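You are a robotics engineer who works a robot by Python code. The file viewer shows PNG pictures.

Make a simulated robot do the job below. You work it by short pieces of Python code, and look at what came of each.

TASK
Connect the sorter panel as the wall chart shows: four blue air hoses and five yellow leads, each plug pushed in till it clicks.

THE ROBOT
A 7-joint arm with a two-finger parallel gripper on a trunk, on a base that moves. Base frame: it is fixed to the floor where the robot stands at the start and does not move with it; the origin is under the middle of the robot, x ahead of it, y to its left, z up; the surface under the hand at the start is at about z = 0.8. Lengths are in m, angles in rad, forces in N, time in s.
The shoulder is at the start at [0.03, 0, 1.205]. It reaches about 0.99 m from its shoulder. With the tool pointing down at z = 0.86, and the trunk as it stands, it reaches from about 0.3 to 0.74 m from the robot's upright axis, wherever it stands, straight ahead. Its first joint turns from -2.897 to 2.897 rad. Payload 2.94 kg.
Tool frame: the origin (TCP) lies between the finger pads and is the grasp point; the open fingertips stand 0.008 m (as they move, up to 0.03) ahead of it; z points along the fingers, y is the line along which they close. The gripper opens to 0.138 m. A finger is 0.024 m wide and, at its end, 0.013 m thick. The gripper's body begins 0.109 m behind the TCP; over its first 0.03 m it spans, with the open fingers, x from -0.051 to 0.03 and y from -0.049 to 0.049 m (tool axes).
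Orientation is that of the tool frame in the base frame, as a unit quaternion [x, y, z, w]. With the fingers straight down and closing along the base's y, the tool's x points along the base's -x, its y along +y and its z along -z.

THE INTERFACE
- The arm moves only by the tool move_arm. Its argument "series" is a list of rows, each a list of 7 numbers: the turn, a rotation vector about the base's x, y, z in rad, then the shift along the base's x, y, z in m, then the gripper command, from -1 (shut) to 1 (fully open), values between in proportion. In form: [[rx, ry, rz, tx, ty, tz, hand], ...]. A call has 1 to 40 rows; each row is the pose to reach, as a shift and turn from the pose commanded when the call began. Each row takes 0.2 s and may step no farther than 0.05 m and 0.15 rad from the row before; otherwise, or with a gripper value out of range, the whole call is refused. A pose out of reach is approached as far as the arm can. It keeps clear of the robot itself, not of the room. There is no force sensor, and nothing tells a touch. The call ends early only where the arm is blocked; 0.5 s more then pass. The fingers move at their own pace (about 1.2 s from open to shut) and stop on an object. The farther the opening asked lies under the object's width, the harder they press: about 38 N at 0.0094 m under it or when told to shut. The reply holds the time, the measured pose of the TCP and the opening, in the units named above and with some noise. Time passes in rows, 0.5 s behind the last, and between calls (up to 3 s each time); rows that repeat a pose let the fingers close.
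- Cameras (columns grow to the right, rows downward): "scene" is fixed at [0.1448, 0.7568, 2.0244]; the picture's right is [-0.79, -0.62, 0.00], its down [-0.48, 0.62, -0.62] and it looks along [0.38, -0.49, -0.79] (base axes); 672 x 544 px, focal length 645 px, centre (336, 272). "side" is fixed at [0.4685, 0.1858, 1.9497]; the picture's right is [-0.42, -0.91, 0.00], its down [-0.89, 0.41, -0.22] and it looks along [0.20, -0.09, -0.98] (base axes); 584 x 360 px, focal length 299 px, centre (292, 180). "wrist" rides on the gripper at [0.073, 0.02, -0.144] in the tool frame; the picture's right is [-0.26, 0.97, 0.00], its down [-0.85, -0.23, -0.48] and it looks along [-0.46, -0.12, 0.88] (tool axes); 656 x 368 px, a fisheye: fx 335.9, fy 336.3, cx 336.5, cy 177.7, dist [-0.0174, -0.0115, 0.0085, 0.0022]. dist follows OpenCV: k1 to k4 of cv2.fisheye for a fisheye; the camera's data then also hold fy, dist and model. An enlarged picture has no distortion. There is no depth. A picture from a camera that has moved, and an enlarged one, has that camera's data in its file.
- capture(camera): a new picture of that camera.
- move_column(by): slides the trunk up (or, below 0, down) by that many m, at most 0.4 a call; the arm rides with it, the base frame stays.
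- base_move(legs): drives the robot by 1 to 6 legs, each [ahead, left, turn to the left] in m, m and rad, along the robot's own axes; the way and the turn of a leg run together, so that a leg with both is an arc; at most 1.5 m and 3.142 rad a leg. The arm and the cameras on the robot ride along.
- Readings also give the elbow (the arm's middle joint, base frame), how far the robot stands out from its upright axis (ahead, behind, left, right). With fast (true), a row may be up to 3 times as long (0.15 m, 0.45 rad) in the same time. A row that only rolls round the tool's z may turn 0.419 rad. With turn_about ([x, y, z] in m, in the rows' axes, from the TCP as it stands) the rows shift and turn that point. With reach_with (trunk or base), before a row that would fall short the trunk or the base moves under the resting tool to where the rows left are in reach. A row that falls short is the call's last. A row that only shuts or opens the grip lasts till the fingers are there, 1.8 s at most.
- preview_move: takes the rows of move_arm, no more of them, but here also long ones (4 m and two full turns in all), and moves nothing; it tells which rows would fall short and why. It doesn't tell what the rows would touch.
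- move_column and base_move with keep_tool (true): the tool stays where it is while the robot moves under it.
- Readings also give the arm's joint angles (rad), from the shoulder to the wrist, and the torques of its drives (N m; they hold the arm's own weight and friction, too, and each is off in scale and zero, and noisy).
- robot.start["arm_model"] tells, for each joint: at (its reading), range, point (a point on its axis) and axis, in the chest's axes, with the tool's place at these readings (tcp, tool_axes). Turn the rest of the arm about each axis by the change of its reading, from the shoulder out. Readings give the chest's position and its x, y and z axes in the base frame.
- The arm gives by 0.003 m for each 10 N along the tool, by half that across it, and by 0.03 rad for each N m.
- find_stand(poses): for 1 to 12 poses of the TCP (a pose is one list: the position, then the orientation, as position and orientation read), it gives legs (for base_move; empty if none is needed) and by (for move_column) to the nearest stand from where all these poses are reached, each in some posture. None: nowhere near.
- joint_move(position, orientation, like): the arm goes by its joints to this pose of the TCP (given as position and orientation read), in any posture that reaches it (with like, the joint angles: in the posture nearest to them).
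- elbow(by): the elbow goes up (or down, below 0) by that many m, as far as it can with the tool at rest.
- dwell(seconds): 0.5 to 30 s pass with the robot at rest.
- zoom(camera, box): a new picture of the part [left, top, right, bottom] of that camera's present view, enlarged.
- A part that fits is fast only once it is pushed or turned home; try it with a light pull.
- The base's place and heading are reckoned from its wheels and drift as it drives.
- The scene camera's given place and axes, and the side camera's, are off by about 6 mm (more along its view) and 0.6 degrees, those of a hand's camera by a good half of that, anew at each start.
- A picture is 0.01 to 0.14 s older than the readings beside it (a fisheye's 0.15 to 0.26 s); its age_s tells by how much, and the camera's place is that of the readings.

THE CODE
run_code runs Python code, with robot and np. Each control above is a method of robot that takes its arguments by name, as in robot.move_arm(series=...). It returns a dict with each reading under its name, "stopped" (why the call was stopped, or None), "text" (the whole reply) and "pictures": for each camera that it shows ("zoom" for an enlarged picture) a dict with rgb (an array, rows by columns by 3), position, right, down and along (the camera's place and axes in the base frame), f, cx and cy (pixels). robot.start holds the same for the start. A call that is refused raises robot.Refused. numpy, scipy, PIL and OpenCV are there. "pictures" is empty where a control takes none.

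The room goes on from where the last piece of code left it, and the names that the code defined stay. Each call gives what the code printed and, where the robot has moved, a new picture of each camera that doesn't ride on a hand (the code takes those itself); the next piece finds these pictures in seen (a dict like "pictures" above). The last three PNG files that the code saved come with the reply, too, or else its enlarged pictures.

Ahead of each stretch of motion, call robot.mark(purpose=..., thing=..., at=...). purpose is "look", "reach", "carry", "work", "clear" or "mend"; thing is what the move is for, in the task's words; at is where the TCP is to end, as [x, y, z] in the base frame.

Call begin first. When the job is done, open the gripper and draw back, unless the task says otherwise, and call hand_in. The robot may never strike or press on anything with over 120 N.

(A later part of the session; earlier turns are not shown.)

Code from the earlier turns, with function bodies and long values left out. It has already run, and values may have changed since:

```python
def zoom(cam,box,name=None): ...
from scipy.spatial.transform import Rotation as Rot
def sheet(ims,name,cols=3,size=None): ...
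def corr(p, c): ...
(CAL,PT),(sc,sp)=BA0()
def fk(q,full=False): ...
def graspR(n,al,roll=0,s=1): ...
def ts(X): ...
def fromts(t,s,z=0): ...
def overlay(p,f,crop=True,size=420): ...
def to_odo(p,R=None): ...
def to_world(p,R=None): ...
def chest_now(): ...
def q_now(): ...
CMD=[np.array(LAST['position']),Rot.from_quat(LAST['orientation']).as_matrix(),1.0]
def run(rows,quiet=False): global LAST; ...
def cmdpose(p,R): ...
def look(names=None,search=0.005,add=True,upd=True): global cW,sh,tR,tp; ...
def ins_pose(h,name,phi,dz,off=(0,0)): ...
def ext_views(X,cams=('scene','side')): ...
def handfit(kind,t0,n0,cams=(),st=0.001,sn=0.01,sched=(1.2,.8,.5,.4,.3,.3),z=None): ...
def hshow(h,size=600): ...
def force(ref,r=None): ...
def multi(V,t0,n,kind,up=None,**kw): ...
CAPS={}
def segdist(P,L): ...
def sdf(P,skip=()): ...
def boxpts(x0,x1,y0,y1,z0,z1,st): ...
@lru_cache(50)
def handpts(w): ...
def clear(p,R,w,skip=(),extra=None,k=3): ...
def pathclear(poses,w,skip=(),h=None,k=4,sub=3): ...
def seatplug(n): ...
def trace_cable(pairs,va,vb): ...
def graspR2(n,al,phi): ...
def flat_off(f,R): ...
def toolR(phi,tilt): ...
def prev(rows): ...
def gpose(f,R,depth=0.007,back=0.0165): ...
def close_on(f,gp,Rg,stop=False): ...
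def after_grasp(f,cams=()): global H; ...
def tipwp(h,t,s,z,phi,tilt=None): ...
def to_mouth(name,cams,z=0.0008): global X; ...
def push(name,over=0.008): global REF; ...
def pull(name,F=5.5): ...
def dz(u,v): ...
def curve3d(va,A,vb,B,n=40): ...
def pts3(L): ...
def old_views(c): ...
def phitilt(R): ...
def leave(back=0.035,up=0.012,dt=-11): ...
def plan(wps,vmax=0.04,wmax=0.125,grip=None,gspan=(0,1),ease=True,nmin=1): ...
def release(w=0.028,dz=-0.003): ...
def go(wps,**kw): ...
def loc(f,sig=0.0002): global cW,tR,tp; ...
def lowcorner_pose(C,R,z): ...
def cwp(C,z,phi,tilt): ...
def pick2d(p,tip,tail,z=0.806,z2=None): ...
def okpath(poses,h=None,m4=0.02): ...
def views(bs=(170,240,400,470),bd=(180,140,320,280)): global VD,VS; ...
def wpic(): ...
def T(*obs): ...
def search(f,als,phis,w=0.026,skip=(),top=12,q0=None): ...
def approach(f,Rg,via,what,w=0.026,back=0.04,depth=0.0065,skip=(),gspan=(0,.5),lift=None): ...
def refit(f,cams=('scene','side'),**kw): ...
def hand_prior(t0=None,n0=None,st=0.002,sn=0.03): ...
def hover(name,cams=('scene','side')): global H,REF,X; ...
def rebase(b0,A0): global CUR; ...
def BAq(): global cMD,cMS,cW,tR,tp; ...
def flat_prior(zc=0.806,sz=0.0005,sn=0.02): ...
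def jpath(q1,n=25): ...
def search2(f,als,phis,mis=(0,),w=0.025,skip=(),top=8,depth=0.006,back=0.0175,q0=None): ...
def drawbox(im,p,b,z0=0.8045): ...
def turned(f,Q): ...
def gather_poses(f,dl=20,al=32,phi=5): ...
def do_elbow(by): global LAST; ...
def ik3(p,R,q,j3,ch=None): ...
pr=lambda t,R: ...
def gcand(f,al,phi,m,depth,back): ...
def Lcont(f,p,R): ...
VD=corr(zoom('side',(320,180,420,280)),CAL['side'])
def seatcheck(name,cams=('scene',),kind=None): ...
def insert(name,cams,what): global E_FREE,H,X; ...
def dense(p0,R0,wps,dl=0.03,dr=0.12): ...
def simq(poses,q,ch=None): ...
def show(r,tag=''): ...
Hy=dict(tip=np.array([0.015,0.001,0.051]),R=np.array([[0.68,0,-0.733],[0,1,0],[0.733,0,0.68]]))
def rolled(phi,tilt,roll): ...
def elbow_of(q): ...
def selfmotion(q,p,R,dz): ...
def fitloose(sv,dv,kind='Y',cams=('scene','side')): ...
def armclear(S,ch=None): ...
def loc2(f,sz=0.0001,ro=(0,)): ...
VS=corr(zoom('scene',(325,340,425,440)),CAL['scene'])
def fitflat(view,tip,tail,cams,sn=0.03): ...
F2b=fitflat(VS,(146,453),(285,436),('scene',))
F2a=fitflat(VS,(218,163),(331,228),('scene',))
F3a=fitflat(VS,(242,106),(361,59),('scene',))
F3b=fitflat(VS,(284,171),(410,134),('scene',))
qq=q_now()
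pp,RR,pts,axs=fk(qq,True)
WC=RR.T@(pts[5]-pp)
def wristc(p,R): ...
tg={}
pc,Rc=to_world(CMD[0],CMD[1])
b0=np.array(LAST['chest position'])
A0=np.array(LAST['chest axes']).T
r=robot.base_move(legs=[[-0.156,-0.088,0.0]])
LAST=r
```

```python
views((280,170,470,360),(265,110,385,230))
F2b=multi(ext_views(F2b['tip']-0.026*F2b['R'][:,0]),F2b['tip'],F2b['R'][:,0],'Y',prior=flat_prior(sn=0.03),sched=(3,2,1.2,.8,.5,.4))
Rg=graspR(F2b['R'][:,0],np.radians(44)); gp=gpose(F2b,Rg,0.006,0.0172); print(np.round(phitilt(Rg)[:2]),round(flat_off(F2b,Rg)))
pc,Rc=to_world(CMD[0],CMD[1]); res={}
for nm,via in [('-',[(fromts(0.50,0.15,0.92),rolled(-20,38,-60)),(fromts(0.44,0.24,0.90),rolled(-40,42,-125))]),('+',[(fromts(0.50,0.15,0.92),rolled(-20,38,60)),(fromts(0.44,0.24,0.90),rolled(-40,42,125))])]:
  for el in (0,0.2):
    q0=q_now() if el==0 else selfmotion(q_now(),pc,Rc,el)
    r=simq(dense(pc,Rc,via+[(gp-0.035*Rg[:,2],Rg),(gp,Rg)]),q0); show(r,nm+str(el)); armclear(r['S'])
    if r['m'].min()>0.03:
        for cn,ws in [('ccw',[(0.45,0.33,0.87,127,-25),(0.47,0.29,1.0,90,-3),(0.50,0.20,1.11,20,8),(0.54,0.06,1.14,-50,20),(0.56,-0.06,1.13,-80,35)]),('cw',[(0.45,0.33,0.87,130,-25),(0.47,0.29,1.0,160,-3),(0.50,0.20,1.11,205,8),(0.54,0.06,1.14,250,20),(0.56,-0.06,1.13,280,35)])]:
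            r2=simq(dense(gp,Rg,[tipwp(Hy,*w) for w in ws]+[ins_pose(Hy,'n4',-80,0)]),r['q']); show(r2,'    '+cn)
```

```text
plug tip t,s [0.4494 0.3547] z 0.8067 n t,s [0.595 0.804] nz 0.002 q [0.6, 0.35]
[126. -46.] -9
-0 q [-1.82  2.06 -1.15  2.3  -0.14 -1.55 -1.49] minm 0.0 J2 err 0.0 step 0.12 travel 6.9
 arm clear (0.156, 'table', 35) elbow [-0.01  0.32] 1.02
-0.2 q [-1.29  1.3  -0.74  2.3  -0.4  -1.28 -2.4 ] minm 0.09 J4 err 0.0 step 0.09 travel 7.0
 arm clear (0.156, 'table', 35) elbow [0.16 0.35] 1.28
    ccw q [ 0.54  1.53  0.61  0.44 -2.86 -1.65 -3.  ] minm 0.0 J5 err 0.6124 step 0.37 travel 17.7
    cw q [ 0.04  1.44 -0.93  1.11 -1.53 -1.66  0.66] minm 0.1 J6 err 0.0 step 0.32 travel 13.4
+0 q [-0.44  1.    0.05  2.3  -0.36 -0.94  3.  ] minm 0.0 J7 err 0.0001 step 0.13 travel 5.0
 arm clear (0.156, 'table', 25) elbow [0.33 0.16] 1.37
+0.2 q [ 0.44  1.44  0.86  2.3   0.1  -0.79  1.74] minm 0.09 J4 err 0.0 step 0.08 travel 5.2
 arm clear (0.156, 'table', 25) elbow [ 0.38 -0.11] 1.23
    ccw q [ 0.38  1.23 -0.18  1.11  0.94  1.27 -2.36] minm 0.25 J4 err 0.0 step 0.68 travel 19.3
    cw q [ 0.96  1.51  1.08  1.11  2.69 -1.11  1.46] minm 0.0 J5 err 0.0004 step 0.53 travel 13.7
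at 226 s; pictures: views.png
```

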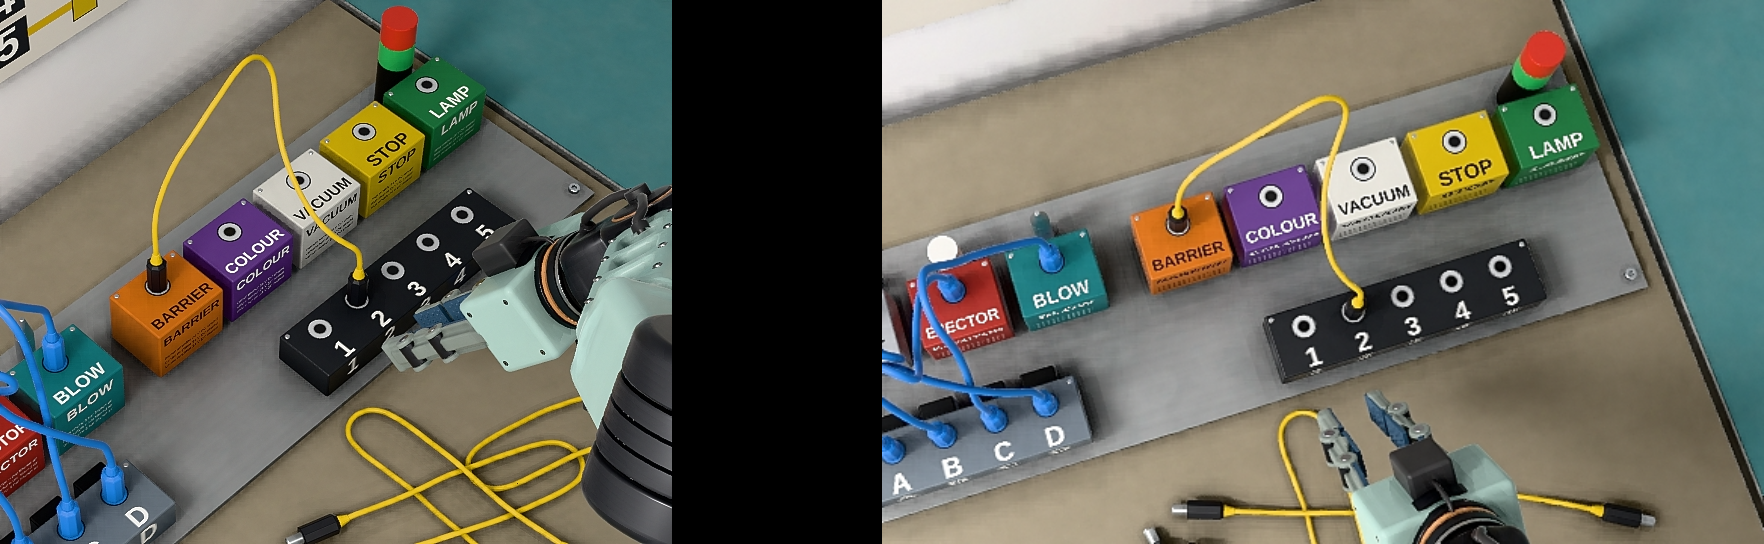

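```python
d1=curve3d(VS,[(360,268),(355,250),(330,228),(300,195),(282,150),(274,90),(258,57),(235,80),(200,125),(168,185),(157,230),(157,258)],VD,[dz(*p) for p in [(1357,297),(1352,288),(1336,265),(1326,225),(1328,175),(1343,125),(1338,99),(1305,106),(1255,138),(1205,170),(1183,190),(1178,210)]]); pts3(d1); CAPS['d1']=(d1,0.003)
import time
def cost(r): return r['travel']+8*max(0,r['step']-0.22)+25*max(0,0.15-r['m'].min())+3000*max(0,r['err']-2e-4)
def optimize(build,x0,sig,q0,p0,R0,n=60,seed=0,tmax=45):
    rng=np.random.default_rng(seed); x=np.array(x0,float); sig=np.array(sig,float); ev=lambda x:simq(dense(p0,R0,build(x),0.04,0.13),q0)
    r=ev(x); c=cost(r); t0=time.time()
    for i in range(n):
        if time.time()-t0>tmax: break
        y=np.clip(x+sig*rng.normal(size=len(x))*(rng.random(len(x))<0.5),np.array(x0)-2.5*sig,np.array(x0)+2.5*sig); r2=ev(y); c2=cost(r2)
        if c2<c: x,r,c=y,r2,c2
    print(' evals',i+1,'x',x.round(2)); show(r,' best'); return x,r
b1=lambda x:[(fromts(0.50+x[6],0.15,0.92),rolled(x[0],x[1],x[2])),(fromts(0.44+x[7],0.24,0.90),rolled(x[3],x[4],x[5])),(gp-0.035*Rg[:,2],Rg),(gp,Rg)]
x1,r1=optimize(b1,[-25,35,60,-45,40,125,0,0],[15,8,15,12,6,15,0.015,0.015],q_now(),pc,Rc,n=120)
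rows,poses=plan(b1(x1),wmax=0.143); print(len(rows)); prev(rows)
```

```text
[(640, 28, 881), (647, 37, 909), (668, 45, 927), (691, 44, 935), (712, 38, 945), (728, 31, 969), (744, 20, 983), (755, 21, 1015), (759, 33, 1024), (764, 53, 1009), (754, 77, 1016), (748, 99, 1013), (747, 119, 996), (750, 132, 966), (750, 143, 934), (750, 146, 899)]
 evals 120 x [-26.38  35.26  43.78 -33.96  43.82 104.65  -0.01   0.04]
 best q [-0.44  1.    0.05  2.3  -0.36 -0.94  3.  ] minm 0.0 J7 err 0.0001 step 0.13 travel 4.8
22
 preview: every row is in reach
at 226 s; pictures: scene, side
```

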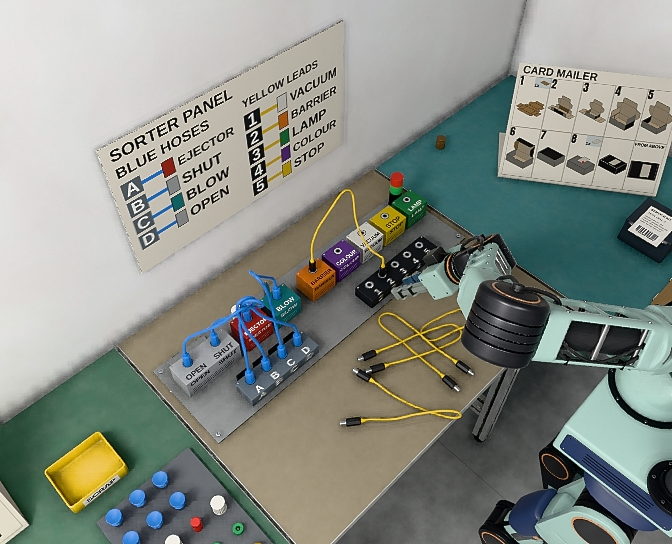

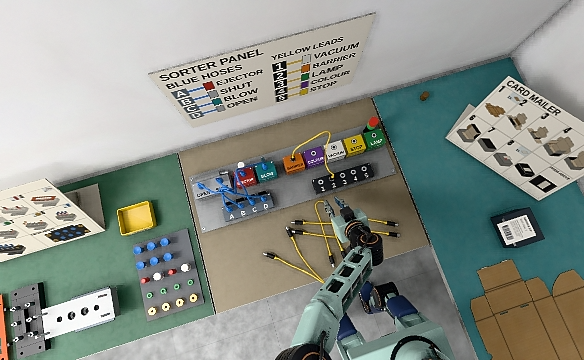

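```python
via=b1([-26,35,50,-38,43,112,-0.005,0.02])[:2]
rows,ok=approach(F2b,Rg,via,'plug of the second yellow lead',w=0.028,back=0.035,depth=0.006)
rows,poses=plan(via+[(gp-0.035*Rg[:,2],Rg)],wmax=0.14)
if prev(rows):
    run(rows); look(add=False); wpic(); g=loc2(F2b,ro=(-15,0,15)); hshow(g,600)
```

```text
at grasp [(2.7, 'table', 'finger'), (130.4, 'plate', 'finger'), (143.7, 'MA', 'finger')] flat -9
 clear [(27.0, 'table', 'finger', 22), (81.5, 'Pn2', 'finger', 0), (81.9, 'd1', 'finger', 0), (82.3, 'MB', 'finger', 0)]
 rows 24 end J [-0.44  1.    0.05  2.3  -0.36 -0.94  3.  ] margin [1.78 0.98 1.46 0.14 1.99 1.04 0.  ] err 0.0 max step 0.14
 preview: every row is in reach
t 231.1 rows 21 err mm [-1.4  0.7  1.8] rot [-0.009  0.008 -0.004] w 0.0279 J [-0.27  0.93  0.18  2.4  -0.34 -0.9   2.86] tau [1.99, -15.11, 0.23, 1.16, -0.42, -1.11, -0.01] chest z 1.2064
shot 86 
 pnp [0. 0. 0. 0. 0. 0.] cost 0.0 true-cmd [0.1 1.2 0.7] [-5.8  7.6 -1.4]
 seen minus known [ 0.9 -1.9 -0.1] [0.62] flat -1
at 231 s; pictures: scene, side, w.png, sheet.png
```

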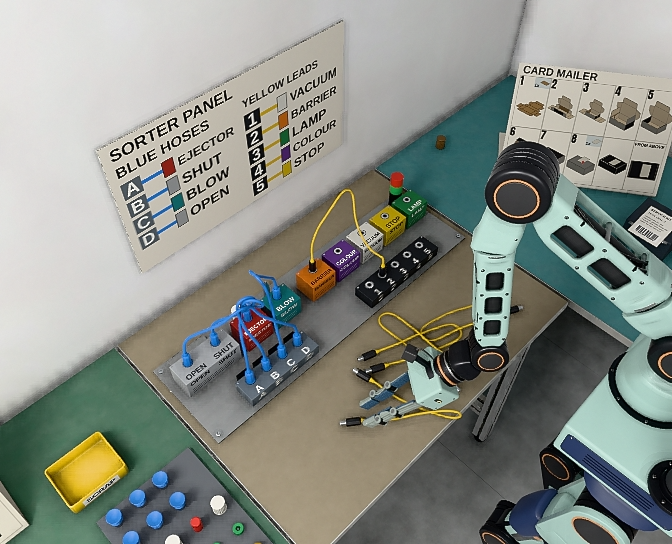

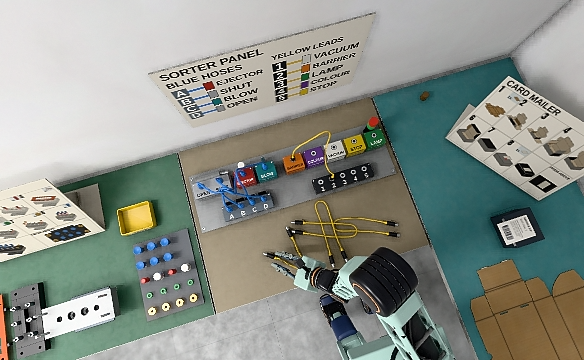

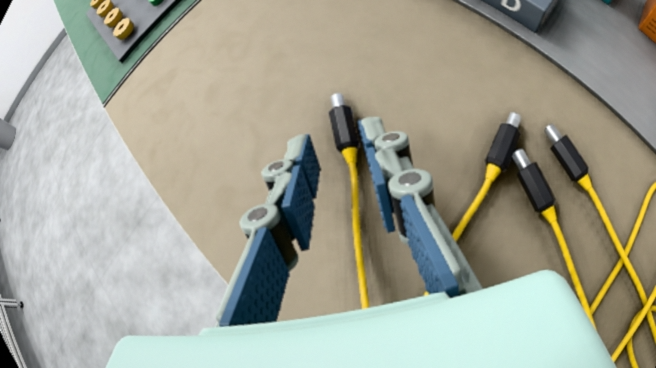

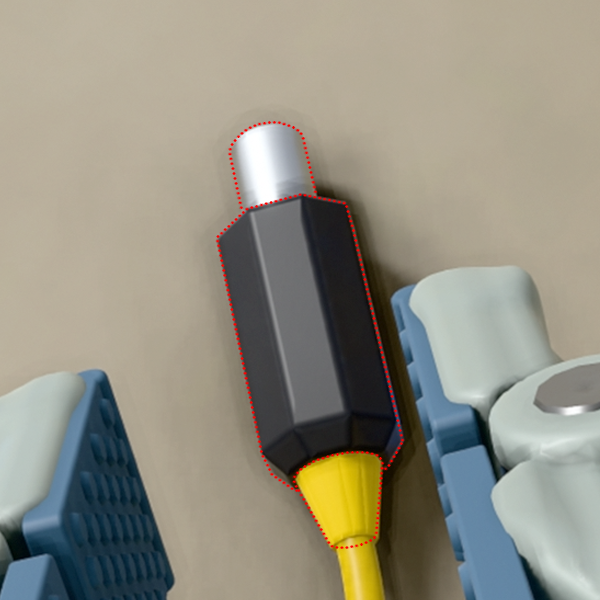

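```python
gp=gpose(g,Rg,0.0062,0.0172); REF=LAST; close_on(g,gp,Rg); force(REF); H=after_grasp(g,cams=('scene',)); hshow(H,500)
pc,Rc=to_world(CMD[0],CMD[1])
b2=lambda x:[tipwp(H,0.455,0.35,0.86,x[0],x[1]),tipwp(H,0.46,0.33,0.99,x[2],x[3]),tipwp(H,0.47,0.28,1.12,x[4],x[5]),tipwp(H,0.49,0.19,1.16,x[6],x[7]),tipwp(H,0.50,0.10,1.15,-55,x[8])]
x2,r2=optimize(lambda x:b2(x)+[tipwp(H,0.55,0.0,0.95,-60),ins_pose(H,'n4',-60,0)],[122,-22,105,-3,60,5,0,12,28],[8,6,12,6,15,6,15,6,4],q_now(),pc,Rc,n=120); print(r2['S'][::3,:7].round(2))
```

```text
t 232.9 rows 5 err mm [0.2 0.2 1.2] rot [-0.007  0.008 -0.003] w 0.0155 J [-0.16  1.04  0.3   2.3  -0.28 -0.86  2.71] tau [0.59, -14.68, 1.6, 0.22, -0.42, -1.02, -0.05] chest z 1.2067
 force on hand t,s,z [-1.8 -4.1  4. ]
shot 87 
 pnp [0. 0. 0. 0. 0. 0.] cost 0.0 true-cmd [-0.8  2.3  1.1] [-8.2  6.1 -1.3]
 before closing: grip point [-5.3  2.4 29.1] n [ 0.69  -0.001  0.724]
 expected tip [15.39  1.1  50.78] 43.6
 hand: tip [15.19  1.14 52.93] alpha 43.9 ny 0.012 q [0.27, 0.33] front gap 5.4 low depth 4.0
 evals 120 x [107.18 -19.91  83.6   -4.11  22.5    7.94 -23.32   9.28  22.25]
 best q [ 1.23  1.66  1.33  1.48 -0.95  0.85 -1.12] minm 0.23 J7 err 0.0 step 0.22 travel 14.7
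[[-0.16  1.04  0.3   2.3  -0.28 -0.86  2.71]
 [-0.15  0.8   0.37  2.18 -0.39 -0.23  2.76]
 [-0.03  0.72  0.61  1.96 -0.47  0.4   2.67]
 [-0.01  0.64  0.76  1.72 -0.46  0.94  2.41]
 [ 0.04  0.6   0.86  1.67 -0.51  1.08  2.09]
 [ 0.1   0.56  0.95  1.64 -0.56  1.18  1.76]
 [ 0.17  0.51  1.05  1.61 -0.6   1.26  1.41]
 [ 0.39  0.48  1.19  1.67 -0.58  1.22  0.99]
 [ 0.61  0.49  1.34  1.69 -0.57  1.22  0.56]
 [ 0.96  0.54  1.58  1.81 -0.57  1.12  0.13]
 [ 1.23  0.76  1.76  1.9  -0.65  1.08 -0.27]
 [ 1.33  1.    1.62  2.04 -0.8   0.85 -0.44]
 [ 1.4   1.29  1.46  2.02 -0.92  0.74 -0.7 ]
 [ 1.34  1.53  1.35  1.75 -0.95  0.78 -0.96]]
at 233 s; pictures: scene, side, sheet.png
```

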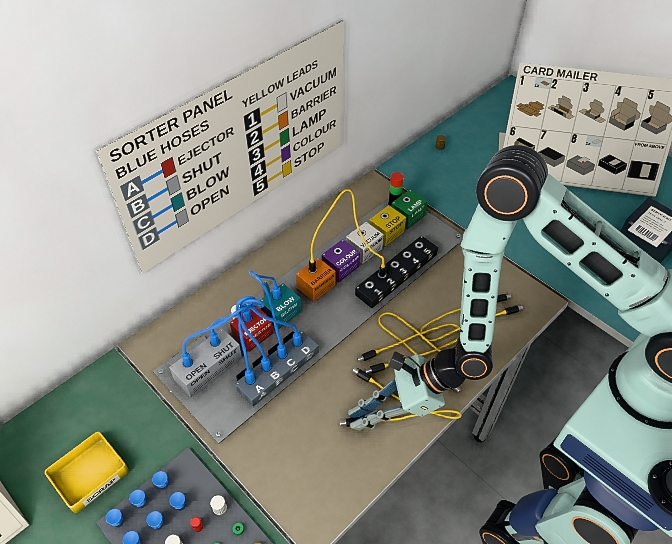

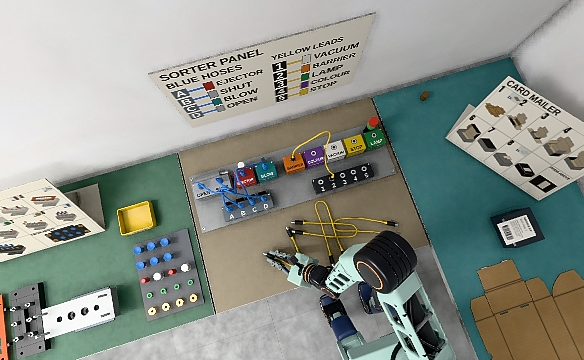

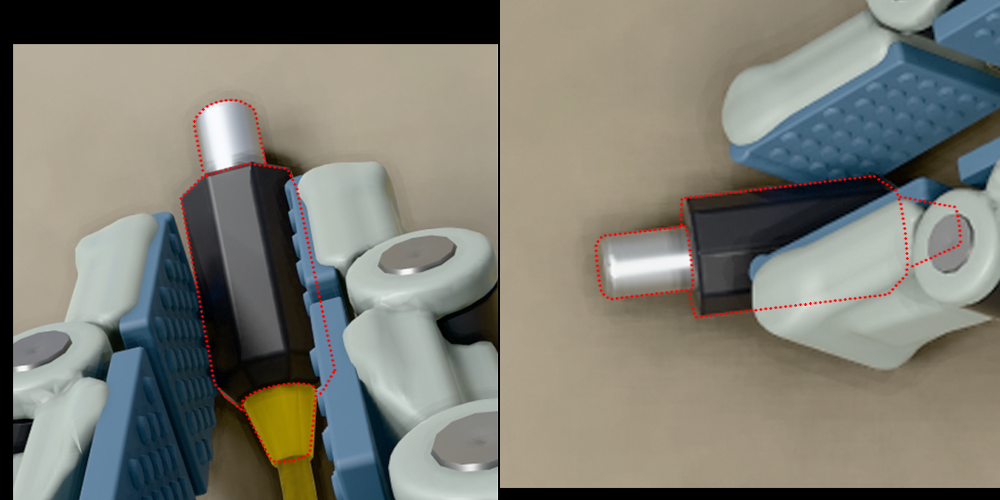

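```python
wps=[tipwp(H,0.455,0.35,0.86,112,-21),tipwp(H,0.46,0.33,0.99,90,-4),tipwp(H,0.47,0.28,1.12,40,7),tipwp(H,0.49,0.19,1.16,-15,11),tipwp(H,0.50,0.10,1.15,-50,26)]
rows,poses=plan(wps); ok=okpath(poses); pathclear(poses,0.016,('table',),H)
if ok and prev(rows):
    robot.mark(purpose='carry',thing='second yellow lead to socket 4',at=list(map(float,to_odo(wps[-1][0]))))
    run(rows); look(add=False)
```

```text
rows 31 end J [ 1.38  0.55  1.71  1.98 -0.38  0.88 -0.43] margin [1.48 1.06 0.86 0.27 2.35 0.74 0.23] err 0.0 max step 0.25
 clear [(132.8, 'plate', 'finger', 1), (140.4, 'MA', 'finger', 3), (150.7, 'c1', 'cam', 5), (154.7, 'c4', 'knuckle', 6)]
 preview: every row is in reach
t 239.9 rows 31 err mm [-0.1  0.5  3.2] rot [ 0.003 -0.005 -0.009] w 0.0159 J [ 0.78  0.03  0.74  1.98  0.44  0.89 -1.13] tau [0.95, -6.96, -0.68, -7.49, 0.51, -0.14, 0.04] chest z 1.2059
shot 88 n1(0.6,-0.7)
 pnp [ 0.4 -0.1  0.1  0.1  0.8  0.4] cost 0.4 true-cmd [0.7 1.2 2. ] [ 3.6 -4.7 -7.4]
at 240 s; pictures: scene, side, 1098_zoom.png
```

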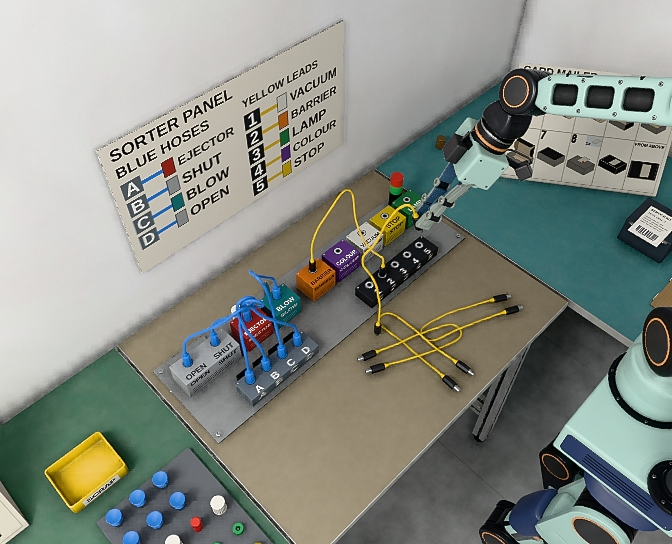

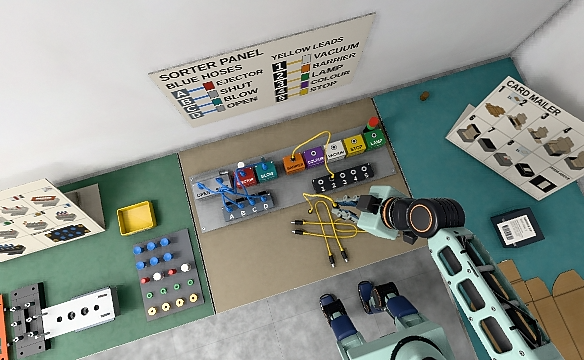

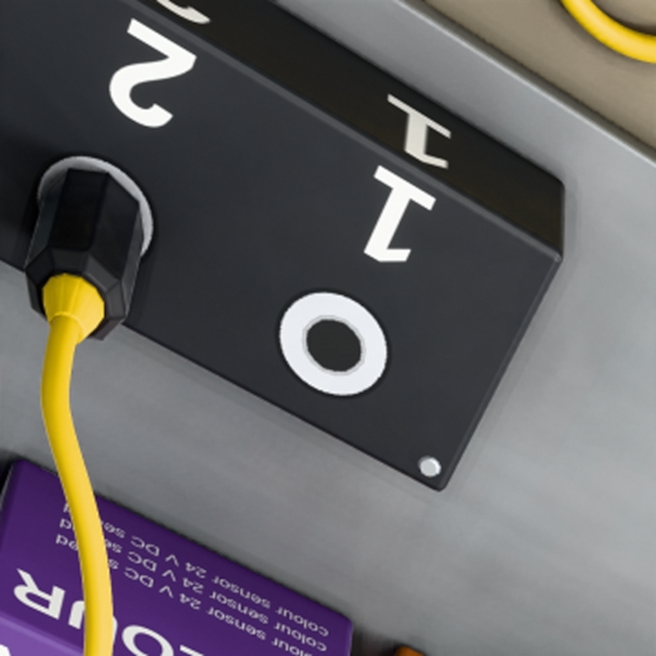

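```python
views((300,170,520,420),(250,140,380,270))
```

```text
at 241 s; pictures: views.png
```

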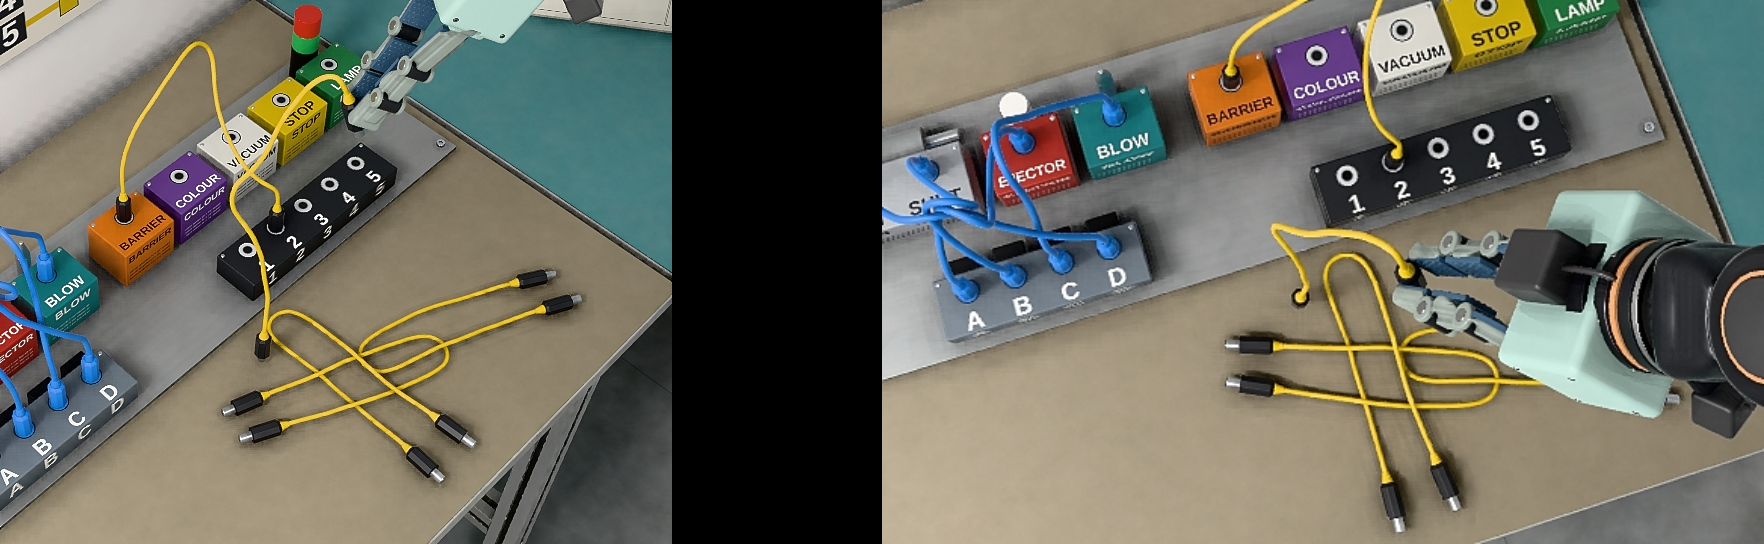

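```python
tl=T((VS,(264,330)),(VD,dz(1302,292))); tt=T((VS,(263,365)),(VD,dz(1298,304)))
for a,b in [((330,77),(1385,245)),((233,195),(1275,229))]: T((VS,a),(VD,dz(*b)))
H=handfit('Y',H['tip'],H['R'][:,0],cams=('scene','side'),st=0.002,sched=(2,1.2,.8,.5,.4,.3)); hshow(H,500)
```

```text
pt [0.5475 0.1442] 0.855 [0.0003 0.0003]
  pt [0.5436 0.1456] 0.7962 [0.0005 0.0005]
  pt [0.5236 0.1217] 1.2184 [0.0006 0.0006]
  pt [0.577  0.1683] 1.0626 [0.0008 0.0008]
 hand: tip [15.95  1.62 51.99] alpha 44.1 ny 0.018 q [0.34, 0.24, 0.15] front gap 5.2 low depth 5.1
at 241 s; pictures: sheet.png
```

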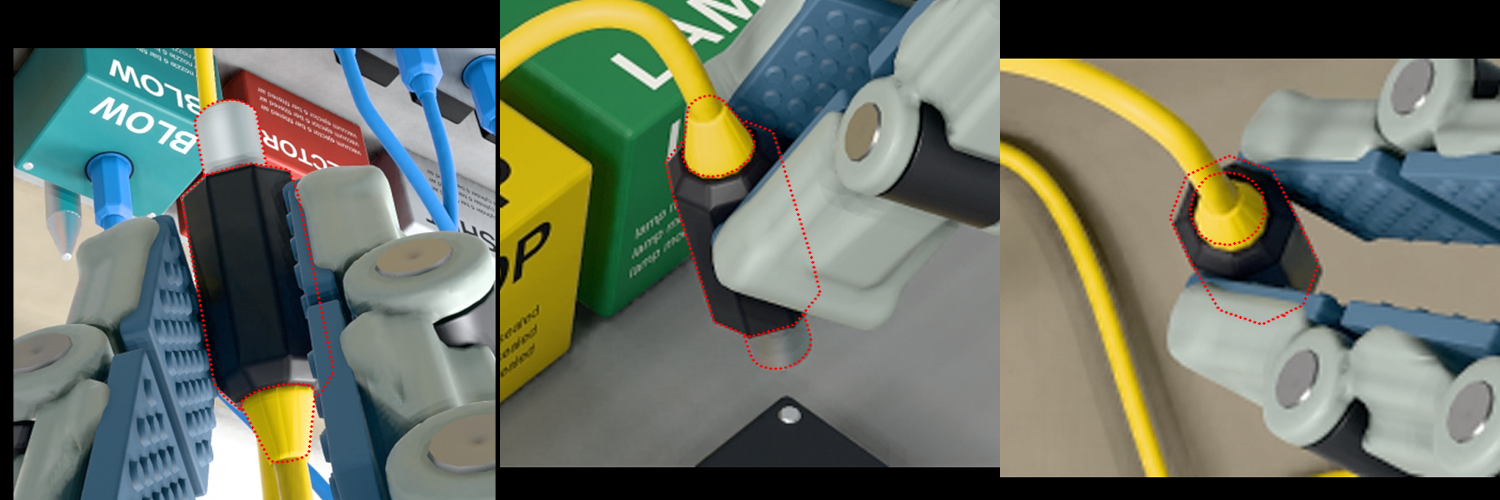

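```python
pe=-55
w1=[tipwp(H,0.525,0.118,1.178,-52,28),tipwp(H,0.567,0.152,1.172,-54,30)]
rows1,poses1=plan(w1,vmax=0.0145,ease=False); 
wps=w1+[tipwp(H,0.568,0.145,1.12,-55,33),tipwp(H,0.57,0.06,1.01,-55,40),tipwp(H,0.59,-0.04,0.91,pe),cmdpose(*ins_pose(H,'n4',pe,0.032)),cmdpose(*ins_pose(H,'n4',pe,0.010))]
sv=[CMD[0].copy(),CMD[1].copy()]
def plan_from(pose,wps,**kw):
    """rows relative to the present command, for a path that begins at 'pose'"""
    s0,s1=CMD[0].copy(),CMD[1].copy(); CMD[0],CMD[1]=to_odo(*pose)
    try: _,poses=plan(wps,**kw)
    finally: CMD[0],CMD[1]=s0,s1
    rows=[]
    for p,R in poses:
        po,Ro=to_odo(p,R); rows.append([*map(float,Rot.from_matrix(Ro@CMD[1].T).as_rotvec()),*map(float,po-CMD[0]),float(CMD[2])])
    return rows,poses
rows2,poses2=plan_from(poses1[-1],wps[2:],vmax=0.036); rows=rows1+rows2; poses=poses1+poses2; print(len(rows1)); ok=okpath(poses,H); pathclear(poses,0.016,(),H)
if ok:
    robot.mark(purpose='carry',thing='second yellow lead to socket 4',at=list(map(float,to_odo(wps[-1][0]))))
    run(rows); hover('n4'); views((290,190,460,370),(265,120,385,240))
```

```text
7
 rows 22 end J [ 0.96  1.16  0.67  1.56  0.29  0.56 -1.88] margin [1.79 0.9  1.71 0.56 2.4  1.08 1.13] err 0.0 max step 0.12
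 tip [(507, 106, 1160), (525, 118, 1176), (546, 135, 1175), (567, 152, 1172), (568, 144, 1129), (569, 108, 1072), (570, 67, 1019), (578, 20, 970), (589, -27, 922), (625, -57, 875), (638, -63, 845)]
 clear [(8.3, 'MB', 'plug', 21), (38.2, 'plate', 'plug', 21), (44.4, 'table', 'plug', 21), (54.0, 'STOP', 'finger', 21)]
t 245.9 rows 22 err mm [-0.4  0.8  0.9] rot [ 0.01  -0.006 -0.003] w 0.0159 J [ 1.    1.19  0.74  1.56  0.19  0.55 -1.81] tau [1.28, -18.0, 6.13, -2.76, 0.65, 0.19, 0.05] chest z 1.2056
shot 89 STOP(4.4,2.2) LAMP(4.6,1.0) n1(2.1,3.2) n3(2.3,2.6) n4(2.4,2.2) n5(2.5,1.8)
 pnp [-0.  -1.8 -0.8 -0.9  0.3  0.6] cost 5.6 true-cmd [0.1 1.4 0. ] [ 9.9 -7.5 -2.3]
 hand: tip [16.07  1.58 51.44] alpha 44.4 ny 0.016 q [0.39, 0.34, 0.21] front gap 4.8 low depth 5.4
 tip-socket t,s [-0.86  0.1 ] z 8.47 axis [0. 0.]
at 246 s; pictures: scene, side, w.png, sheet.png, views.png
```

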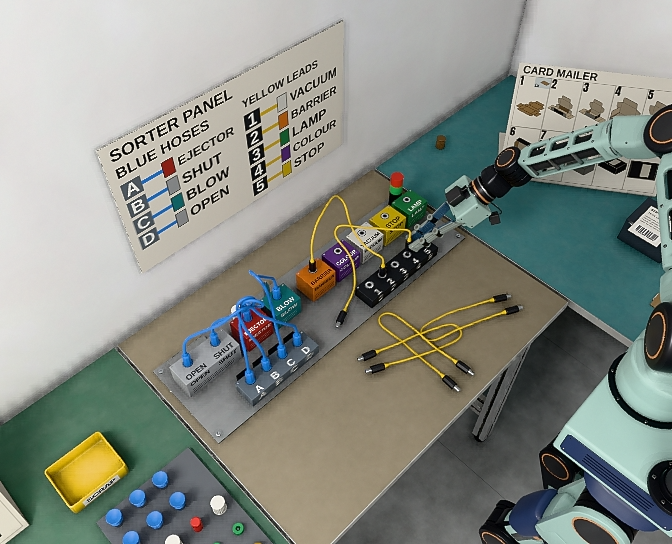

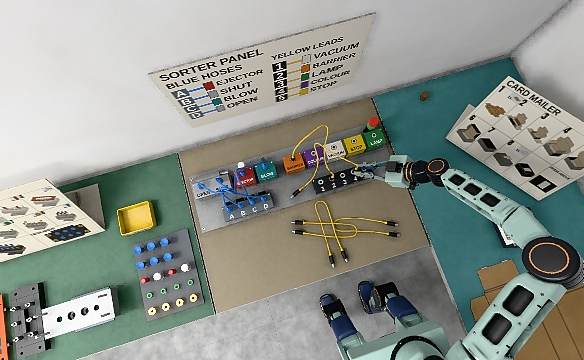

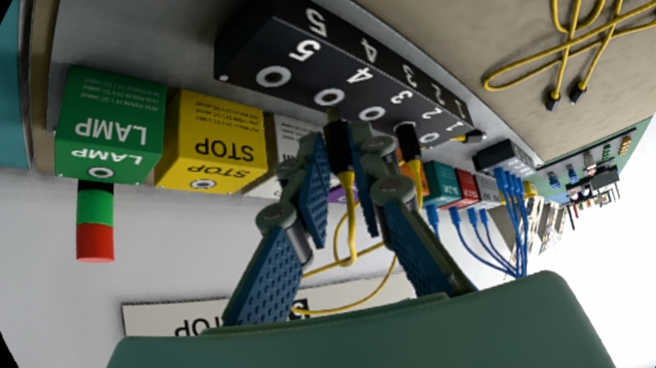

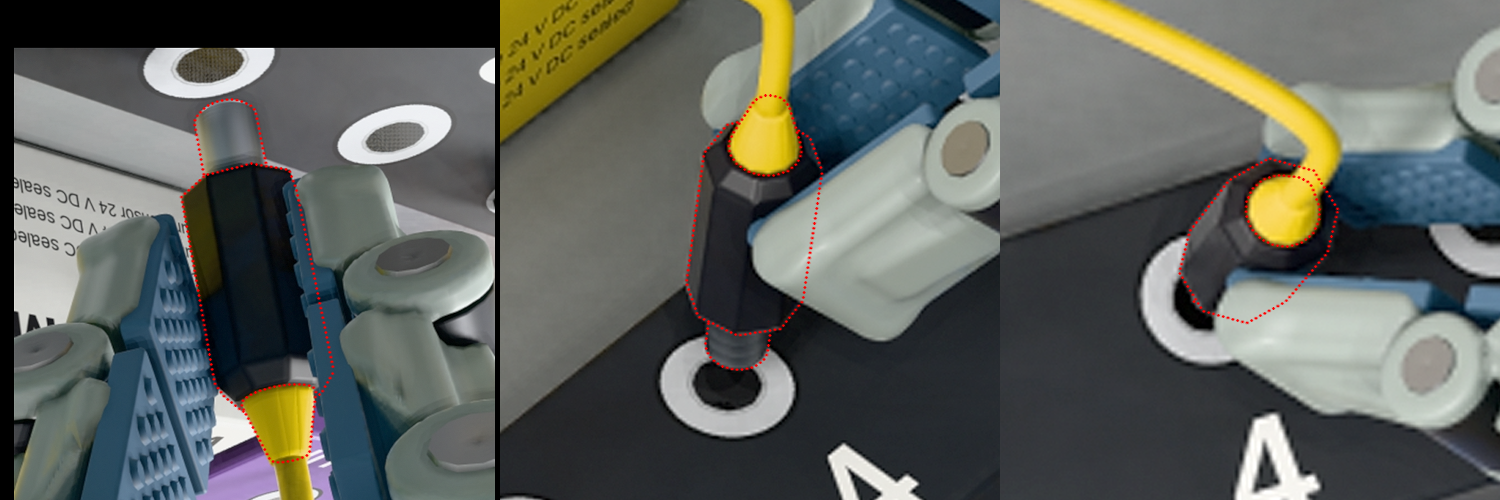

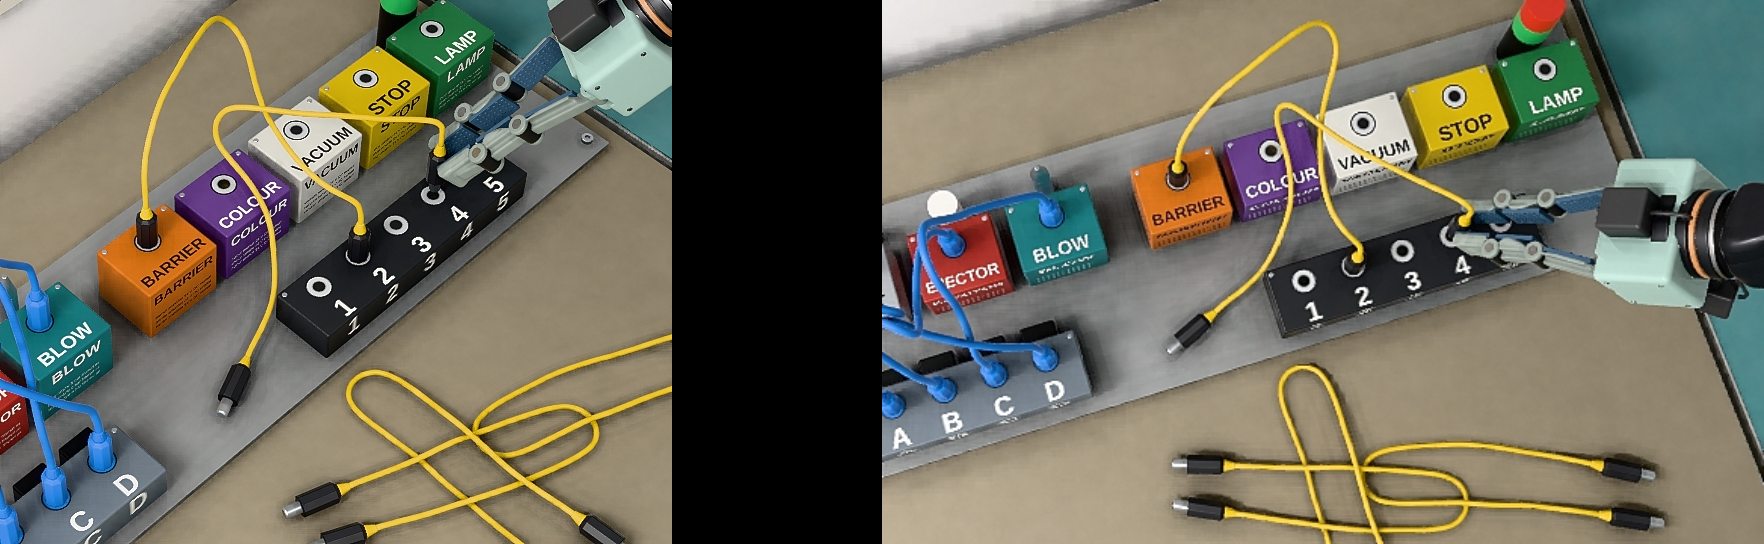

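```python
done=insert('n4',('scene','side'),'yellow lead')
if done: seatplug('n4')
views((290,190,460,370),(265,120,385,240))
```

```text
t 246.7 rows 2 err mm [0.2 1.9 2.3] rot [ 0.006  0.001 -0.001] w 0.0159 J [ 0.99  1.21  0.73  1.55  0.19  0.55 -1.8 ] tau [1.04, -18.68, 6.31, -2.57, 0.64, 0.24, 0.04] chest z 1.2056
shot 90 STOP(1.3,1.2) LAMP(1.8,1.2) n1(0.6,0.1) n4(1.2,1.0) n5(1.4,1.1)
 pnp [ 0.2 -0.9 -1.5 -2.1 -0.5  1.3] cost 5.7 true-cmd [0.6 1.3 1.4] [ 5.8 -1.9 -1.8]
 hand: tip [15.94  1.56 52.06] alpha 44.4 ny 0.014 q [0.36, 0.24, 0.16] front gap 5.2 low depth 4.9
 tip-socket t,s [0.52 0.11] z 1.61 axis [-0.003 -0.005]
t 248.3 rows 7 err mm [0.1 0.9 9.6] rot [ 0.012 -0.01  -0.003] w 0.0159 J [ 1.    1.25  0.73  1.53  0.18  0.54 -1.83] tau [0.55, -12.1, 0.04, -0.85, -0.93, -0.57, -0.06] chest z 1.2048
 force on hand t,s,z [-0.9 -0.6 15.8]
shot 91 STOP(-1.9,-3.0) LAMP(-2.0,-1.8) n1(0.3,-3.4) n5(0.3,-2.1)
 pnp [ 1.9  0.1  0.1 -1.3  0.2 -1.6] cost 4.8 true-cmd [0.6 1.4 8.7] [ 13.  -11.3  -2.2]
 tip-socket t,s [0.4  0.57] z -13.57 axis [0.006 0.003]
t 249.1 rows 2 err mm [ 0.5  1.2 -1. ] rot [ 0.007 -0.    -0.006] w 0.0159 J [ 0.99  1.24  0.72  1.54  0.18  0.54 -1.82] tau [1.03, -21.12, 7.87, -2.98, 0.96, 0.65, 0.05] chest z 1.2052
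 force on hand t,s,z [ 1.3  0.5 -5.1]
shot 92 STOP(5.1,0.5) LAMP(5.1,-0.5) n1(3.1,1.8) n5(3.3,0.0)
 pnp [ 2.2 -1.5 -0.3 -0.3 -1.3  0.1] cost 7.6 true-cmd [ 1.1  1.8 -1.9] [ 3.7  1.8 -3.6]
 tip-socket t,s [0.28 0.47] z -13.45 axis [-0.006 -0.008]
SEATED
at 249 s; pictures: scene, side, sheet.png, views.png
```

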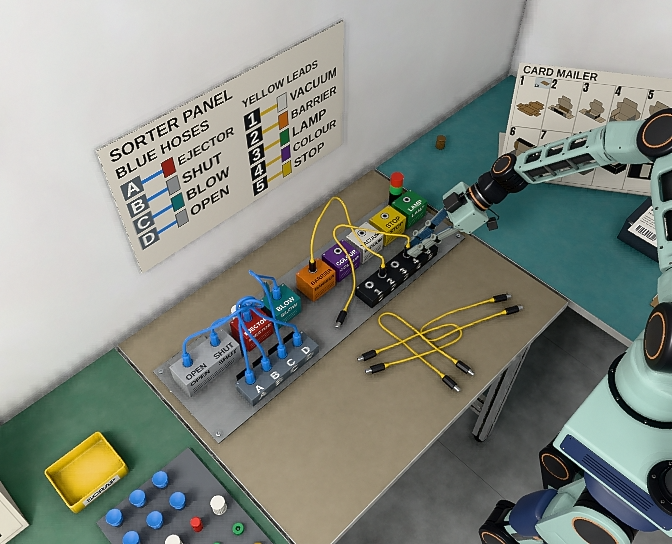

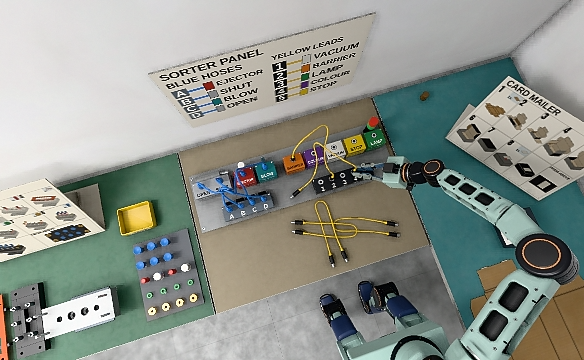

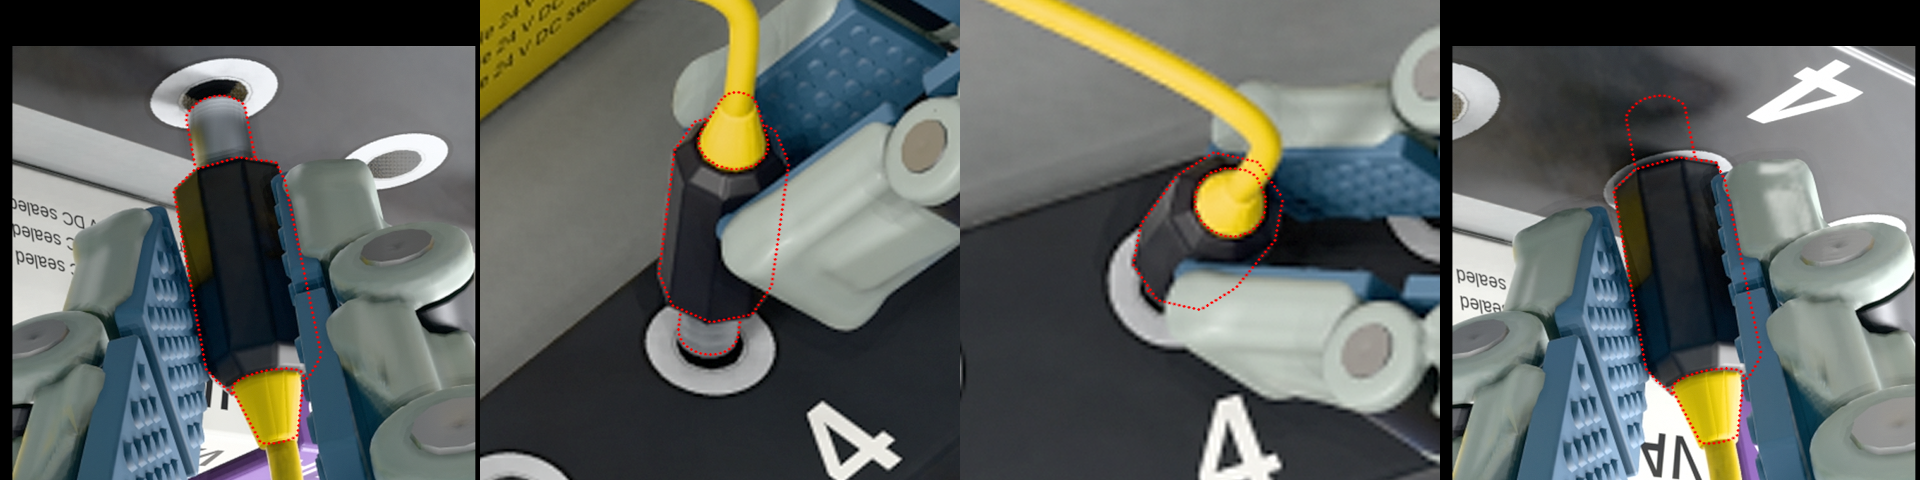

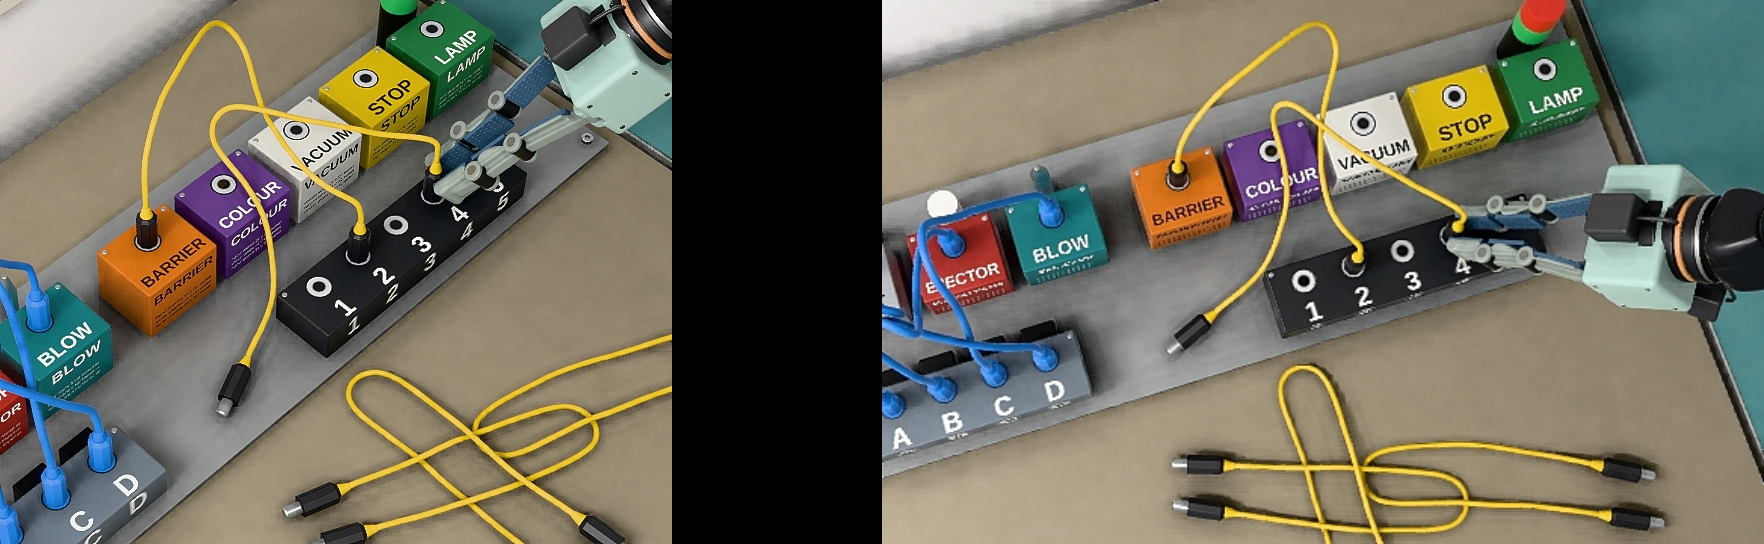

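```python
y4=fitloose([(223,414),(247,357)],[(1171,352),(1218,313)])
d1=curve3d(VS,[(361,228),(356,210),(330,190),(295,160),(268,115),(248,55),(220,23),(195,45),(168,100),(150,160),(146,212)],VD,[dz(*p) for p in [(1357,252),(1350,238),(1332,215),(1321,180),(1323,125),(1334,60),(1320,25),(1290,35),(1240,85),(1195,130),(1178,165)]]); pts3(d1); CAPS['d1']=(d1,0.003)
d2=curve3d(VS,[(436,163),(432,145),(400,137),(330,122),(270,110),(230,106),(213,128),(235,170),(262,215),(275,270),(266,325),(247,357)],VD,[dz(*p) for p in [(1459,228),(1458,214),(1432,198),(1370,162),(1322,125),(1290,105),(1274,110),(1282,150),(1285,200),(1272,255),(1245,292),(1218,313)]]); pts3(d2); CAPS['d2']=(d2[:-2],0.003)
for al in (44,50):
  for ro in (-30,-15,0,15,30):
    Rg=graspR(y4['R'][:,0],np.radians(al),roll=np.radians(ro)); gp=gpose(y4,Rg,0.006,0.0172)
    print(al,ro,'flat',round(flat_off(y4,Rg)),'lean',ts(-Rg[:,2]).round(2),'x',ts(Rg[:,0]).round(2),'reach',np.linalg.norm(wristc(gp,Rg)-fromts(0.04,0.013,1.205)).round(2),clear(gp,Rg,0.026,(),k=4))
for ph in range(-30,61,15): print(ph,clear(*ins_pose(Hy,'COLOUR',ph,-0.013),0.026,('d2',),k=4))
```

```text
pt [0.6383 0.147 ] 0.8167 [0.0015 0.0015]
  pt [0.6181 0.1942] 0.8104 [0.0003 0.0003]
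 len 51.7
 plug tip t,s [0.6182 0.1969] z 0.8113 n t,s [-0.387  0.914] nz -0.117 q [0.49, 0.53]
[(642, 26, 871), (651, 35, 899), (673, 44, 913), (700, 43, 919), (726, 34, 920), (748, 25, 932), (771, 12, 937), (795, 9, 952), (806, 23, 962), (803, 48, 957), (779, 77, 985), (759, 103, 1002), (757, 119, 982), (760, 127, 949), (758, 136, 919), (752, 145, 896)]
[(638, -57, 884), (649, -51, 898), (667, -30, 910), (682, -12, 919), (702, 7, 927), (724, 22, 929), (744, 35, 928), (763, 53, 921), (762, 59, 896), (737, 61, 878), (710, 66, 866), (690, 74, 854), (670, 88, 837), (657, 103, 830), (641, 127, 837), (638, 145, 821)]
44 -30 flat -22 lean [-0.07 -0.73] x [-0.63  0.56] reach 0.6 [(-6.6, 'plate', 'finger'), (-2.0, 'd1', 'box'), (-0.4, 'table', 'finger'), (5.2, 'Pn2', 'box')]
44 -15 flat -7 lean [ 0.08 -0.66] x [-0.47  0.64] reach 0.63 [(-1.4, 'd1', 'box'), (-1.1, 'plate', 'finger'), (5.1, 'table', 'finger'), (5.2, 'd2', 'box')]
44 0 flat 8 lean [ 0.25 -0.58] x [-0.3   0.71] reach 0.68 [(-2.2, 'd1', 'box'), (-0.4, 'd2', 'box'), (5.2, 'plate', 'finger'), (11.4, 'table', 'finger')]
44 15 flat -22 lean [ 0.41 -0.52] x [-0.13  0.78] reach 0.73 [(-1.2, 'd1', 'box'), (-1.1, 'plate', 'finger'), (0.7, 'd2', 'box'), (5.1, 'table', 'finger')]
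44 30 flat -7 lean [ 0.57 -0.46] x [0.03 0.84] reach 0.78 [(-30.2, 'd1', 'wrist'), (-6.6, 'plate', 'finger'), (-3.6, 'BARRIER', 'link'), (-0.4, 'table', 'finger')]
50 -30 flat -22 lean [-0.13 -0.67] x [-0.62  0.64] reach 0.57 [(-6.4, 'plate', 'finger'), (-0.2, 'table', 'finger'), (0.7, 'd1', 'box'), (11.7, 'MB', 'link')]
50 -15 flat -7 lean [ 0.03 -0.59] x [-0.48  0.7 ] reach 0.61 [(-3.9, 'd1', 'box'), (-0.9, 'plate', 'finger'), (5.3, 'table', 'finger'), (22.6, 'd2', 'box')]
50 0 flat 8 lean [ 0.21 -0.5 ] x [-0.33  0.77] reach 0.67 [(-4.1, 'd1', 'box'), (5.4, 'plate', 'finger'), (11.6, 'table', 'finger'), (14.6, 'd2', 'box')]
50 15 flat -22 lean [ 0.4  -0.43] x [-0.17  0.83] reach 0.72 [(-5.2, 'd1', 'box'), (-0.9, 'plate', 'finger'), (5.3, 'd2', 'box'), (5.3, 'table', 'finger')]
50 30 flat -7 lean [ 0.57 -0.37] x [-0.03  0.89] reach 0.78 [(-42.9, 'd1', 'wrist'), (-6.4, 'plate', 'finger'), (-2.2, 'd2', 'box'), (-2.0, 'BARRIER', 'link')]
-30 [(-2.7, 'd1', 'finger'), (5.0, 'COLOUR', 'finger'), (19.0, 'VACUUM', 'finger'), (28.8, 'BARRIER', 'finger')]
-15 [(-3.4, 'd1', 'finger'), (5.0, 'COLOUR', 'finger'), (19.3, 'VACUUM', 'finger'), (25.0, 'BARRIER', 'finger')]
0 [(-4.4, 'd1', 'knuckle'), (5.0, 'COLOUR', 'finger'), (21.2, 'BARRIER', 'finger'), (21.4, 'VACUUM', 'finger')]
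15 [(-0.4, 'd1', 'link'), (5.0, 'COLOUR', 'finger'), (19.2, 'BARRIER', 'finger'), (25.2, 'VACUUM', 'finger')]
30 [(5.0, 'COLOUR', 'finger'), (9.1, 'd1', 'knuckle'), (18.9, 'BARRIER', 'finger'), (26.9, 'PBARRIER', 'knuckle')]
45 [(5.0, 'COLOUR', 'finger'), (14.9, 'd1', 'knuckle'), (19.4, 'BARRIER', 'finger'), (21.9, 'PBARRIER', 'knuckle')]
60 [(2.6, 'd1', 'link'), (5.0, 'COLOUR', 'finger'), (18.1, 'PBARRIER', 'knuckle'), (21.5, 'BARRIER', 'finger')]
at 249 s; pictures: sheet.png
```

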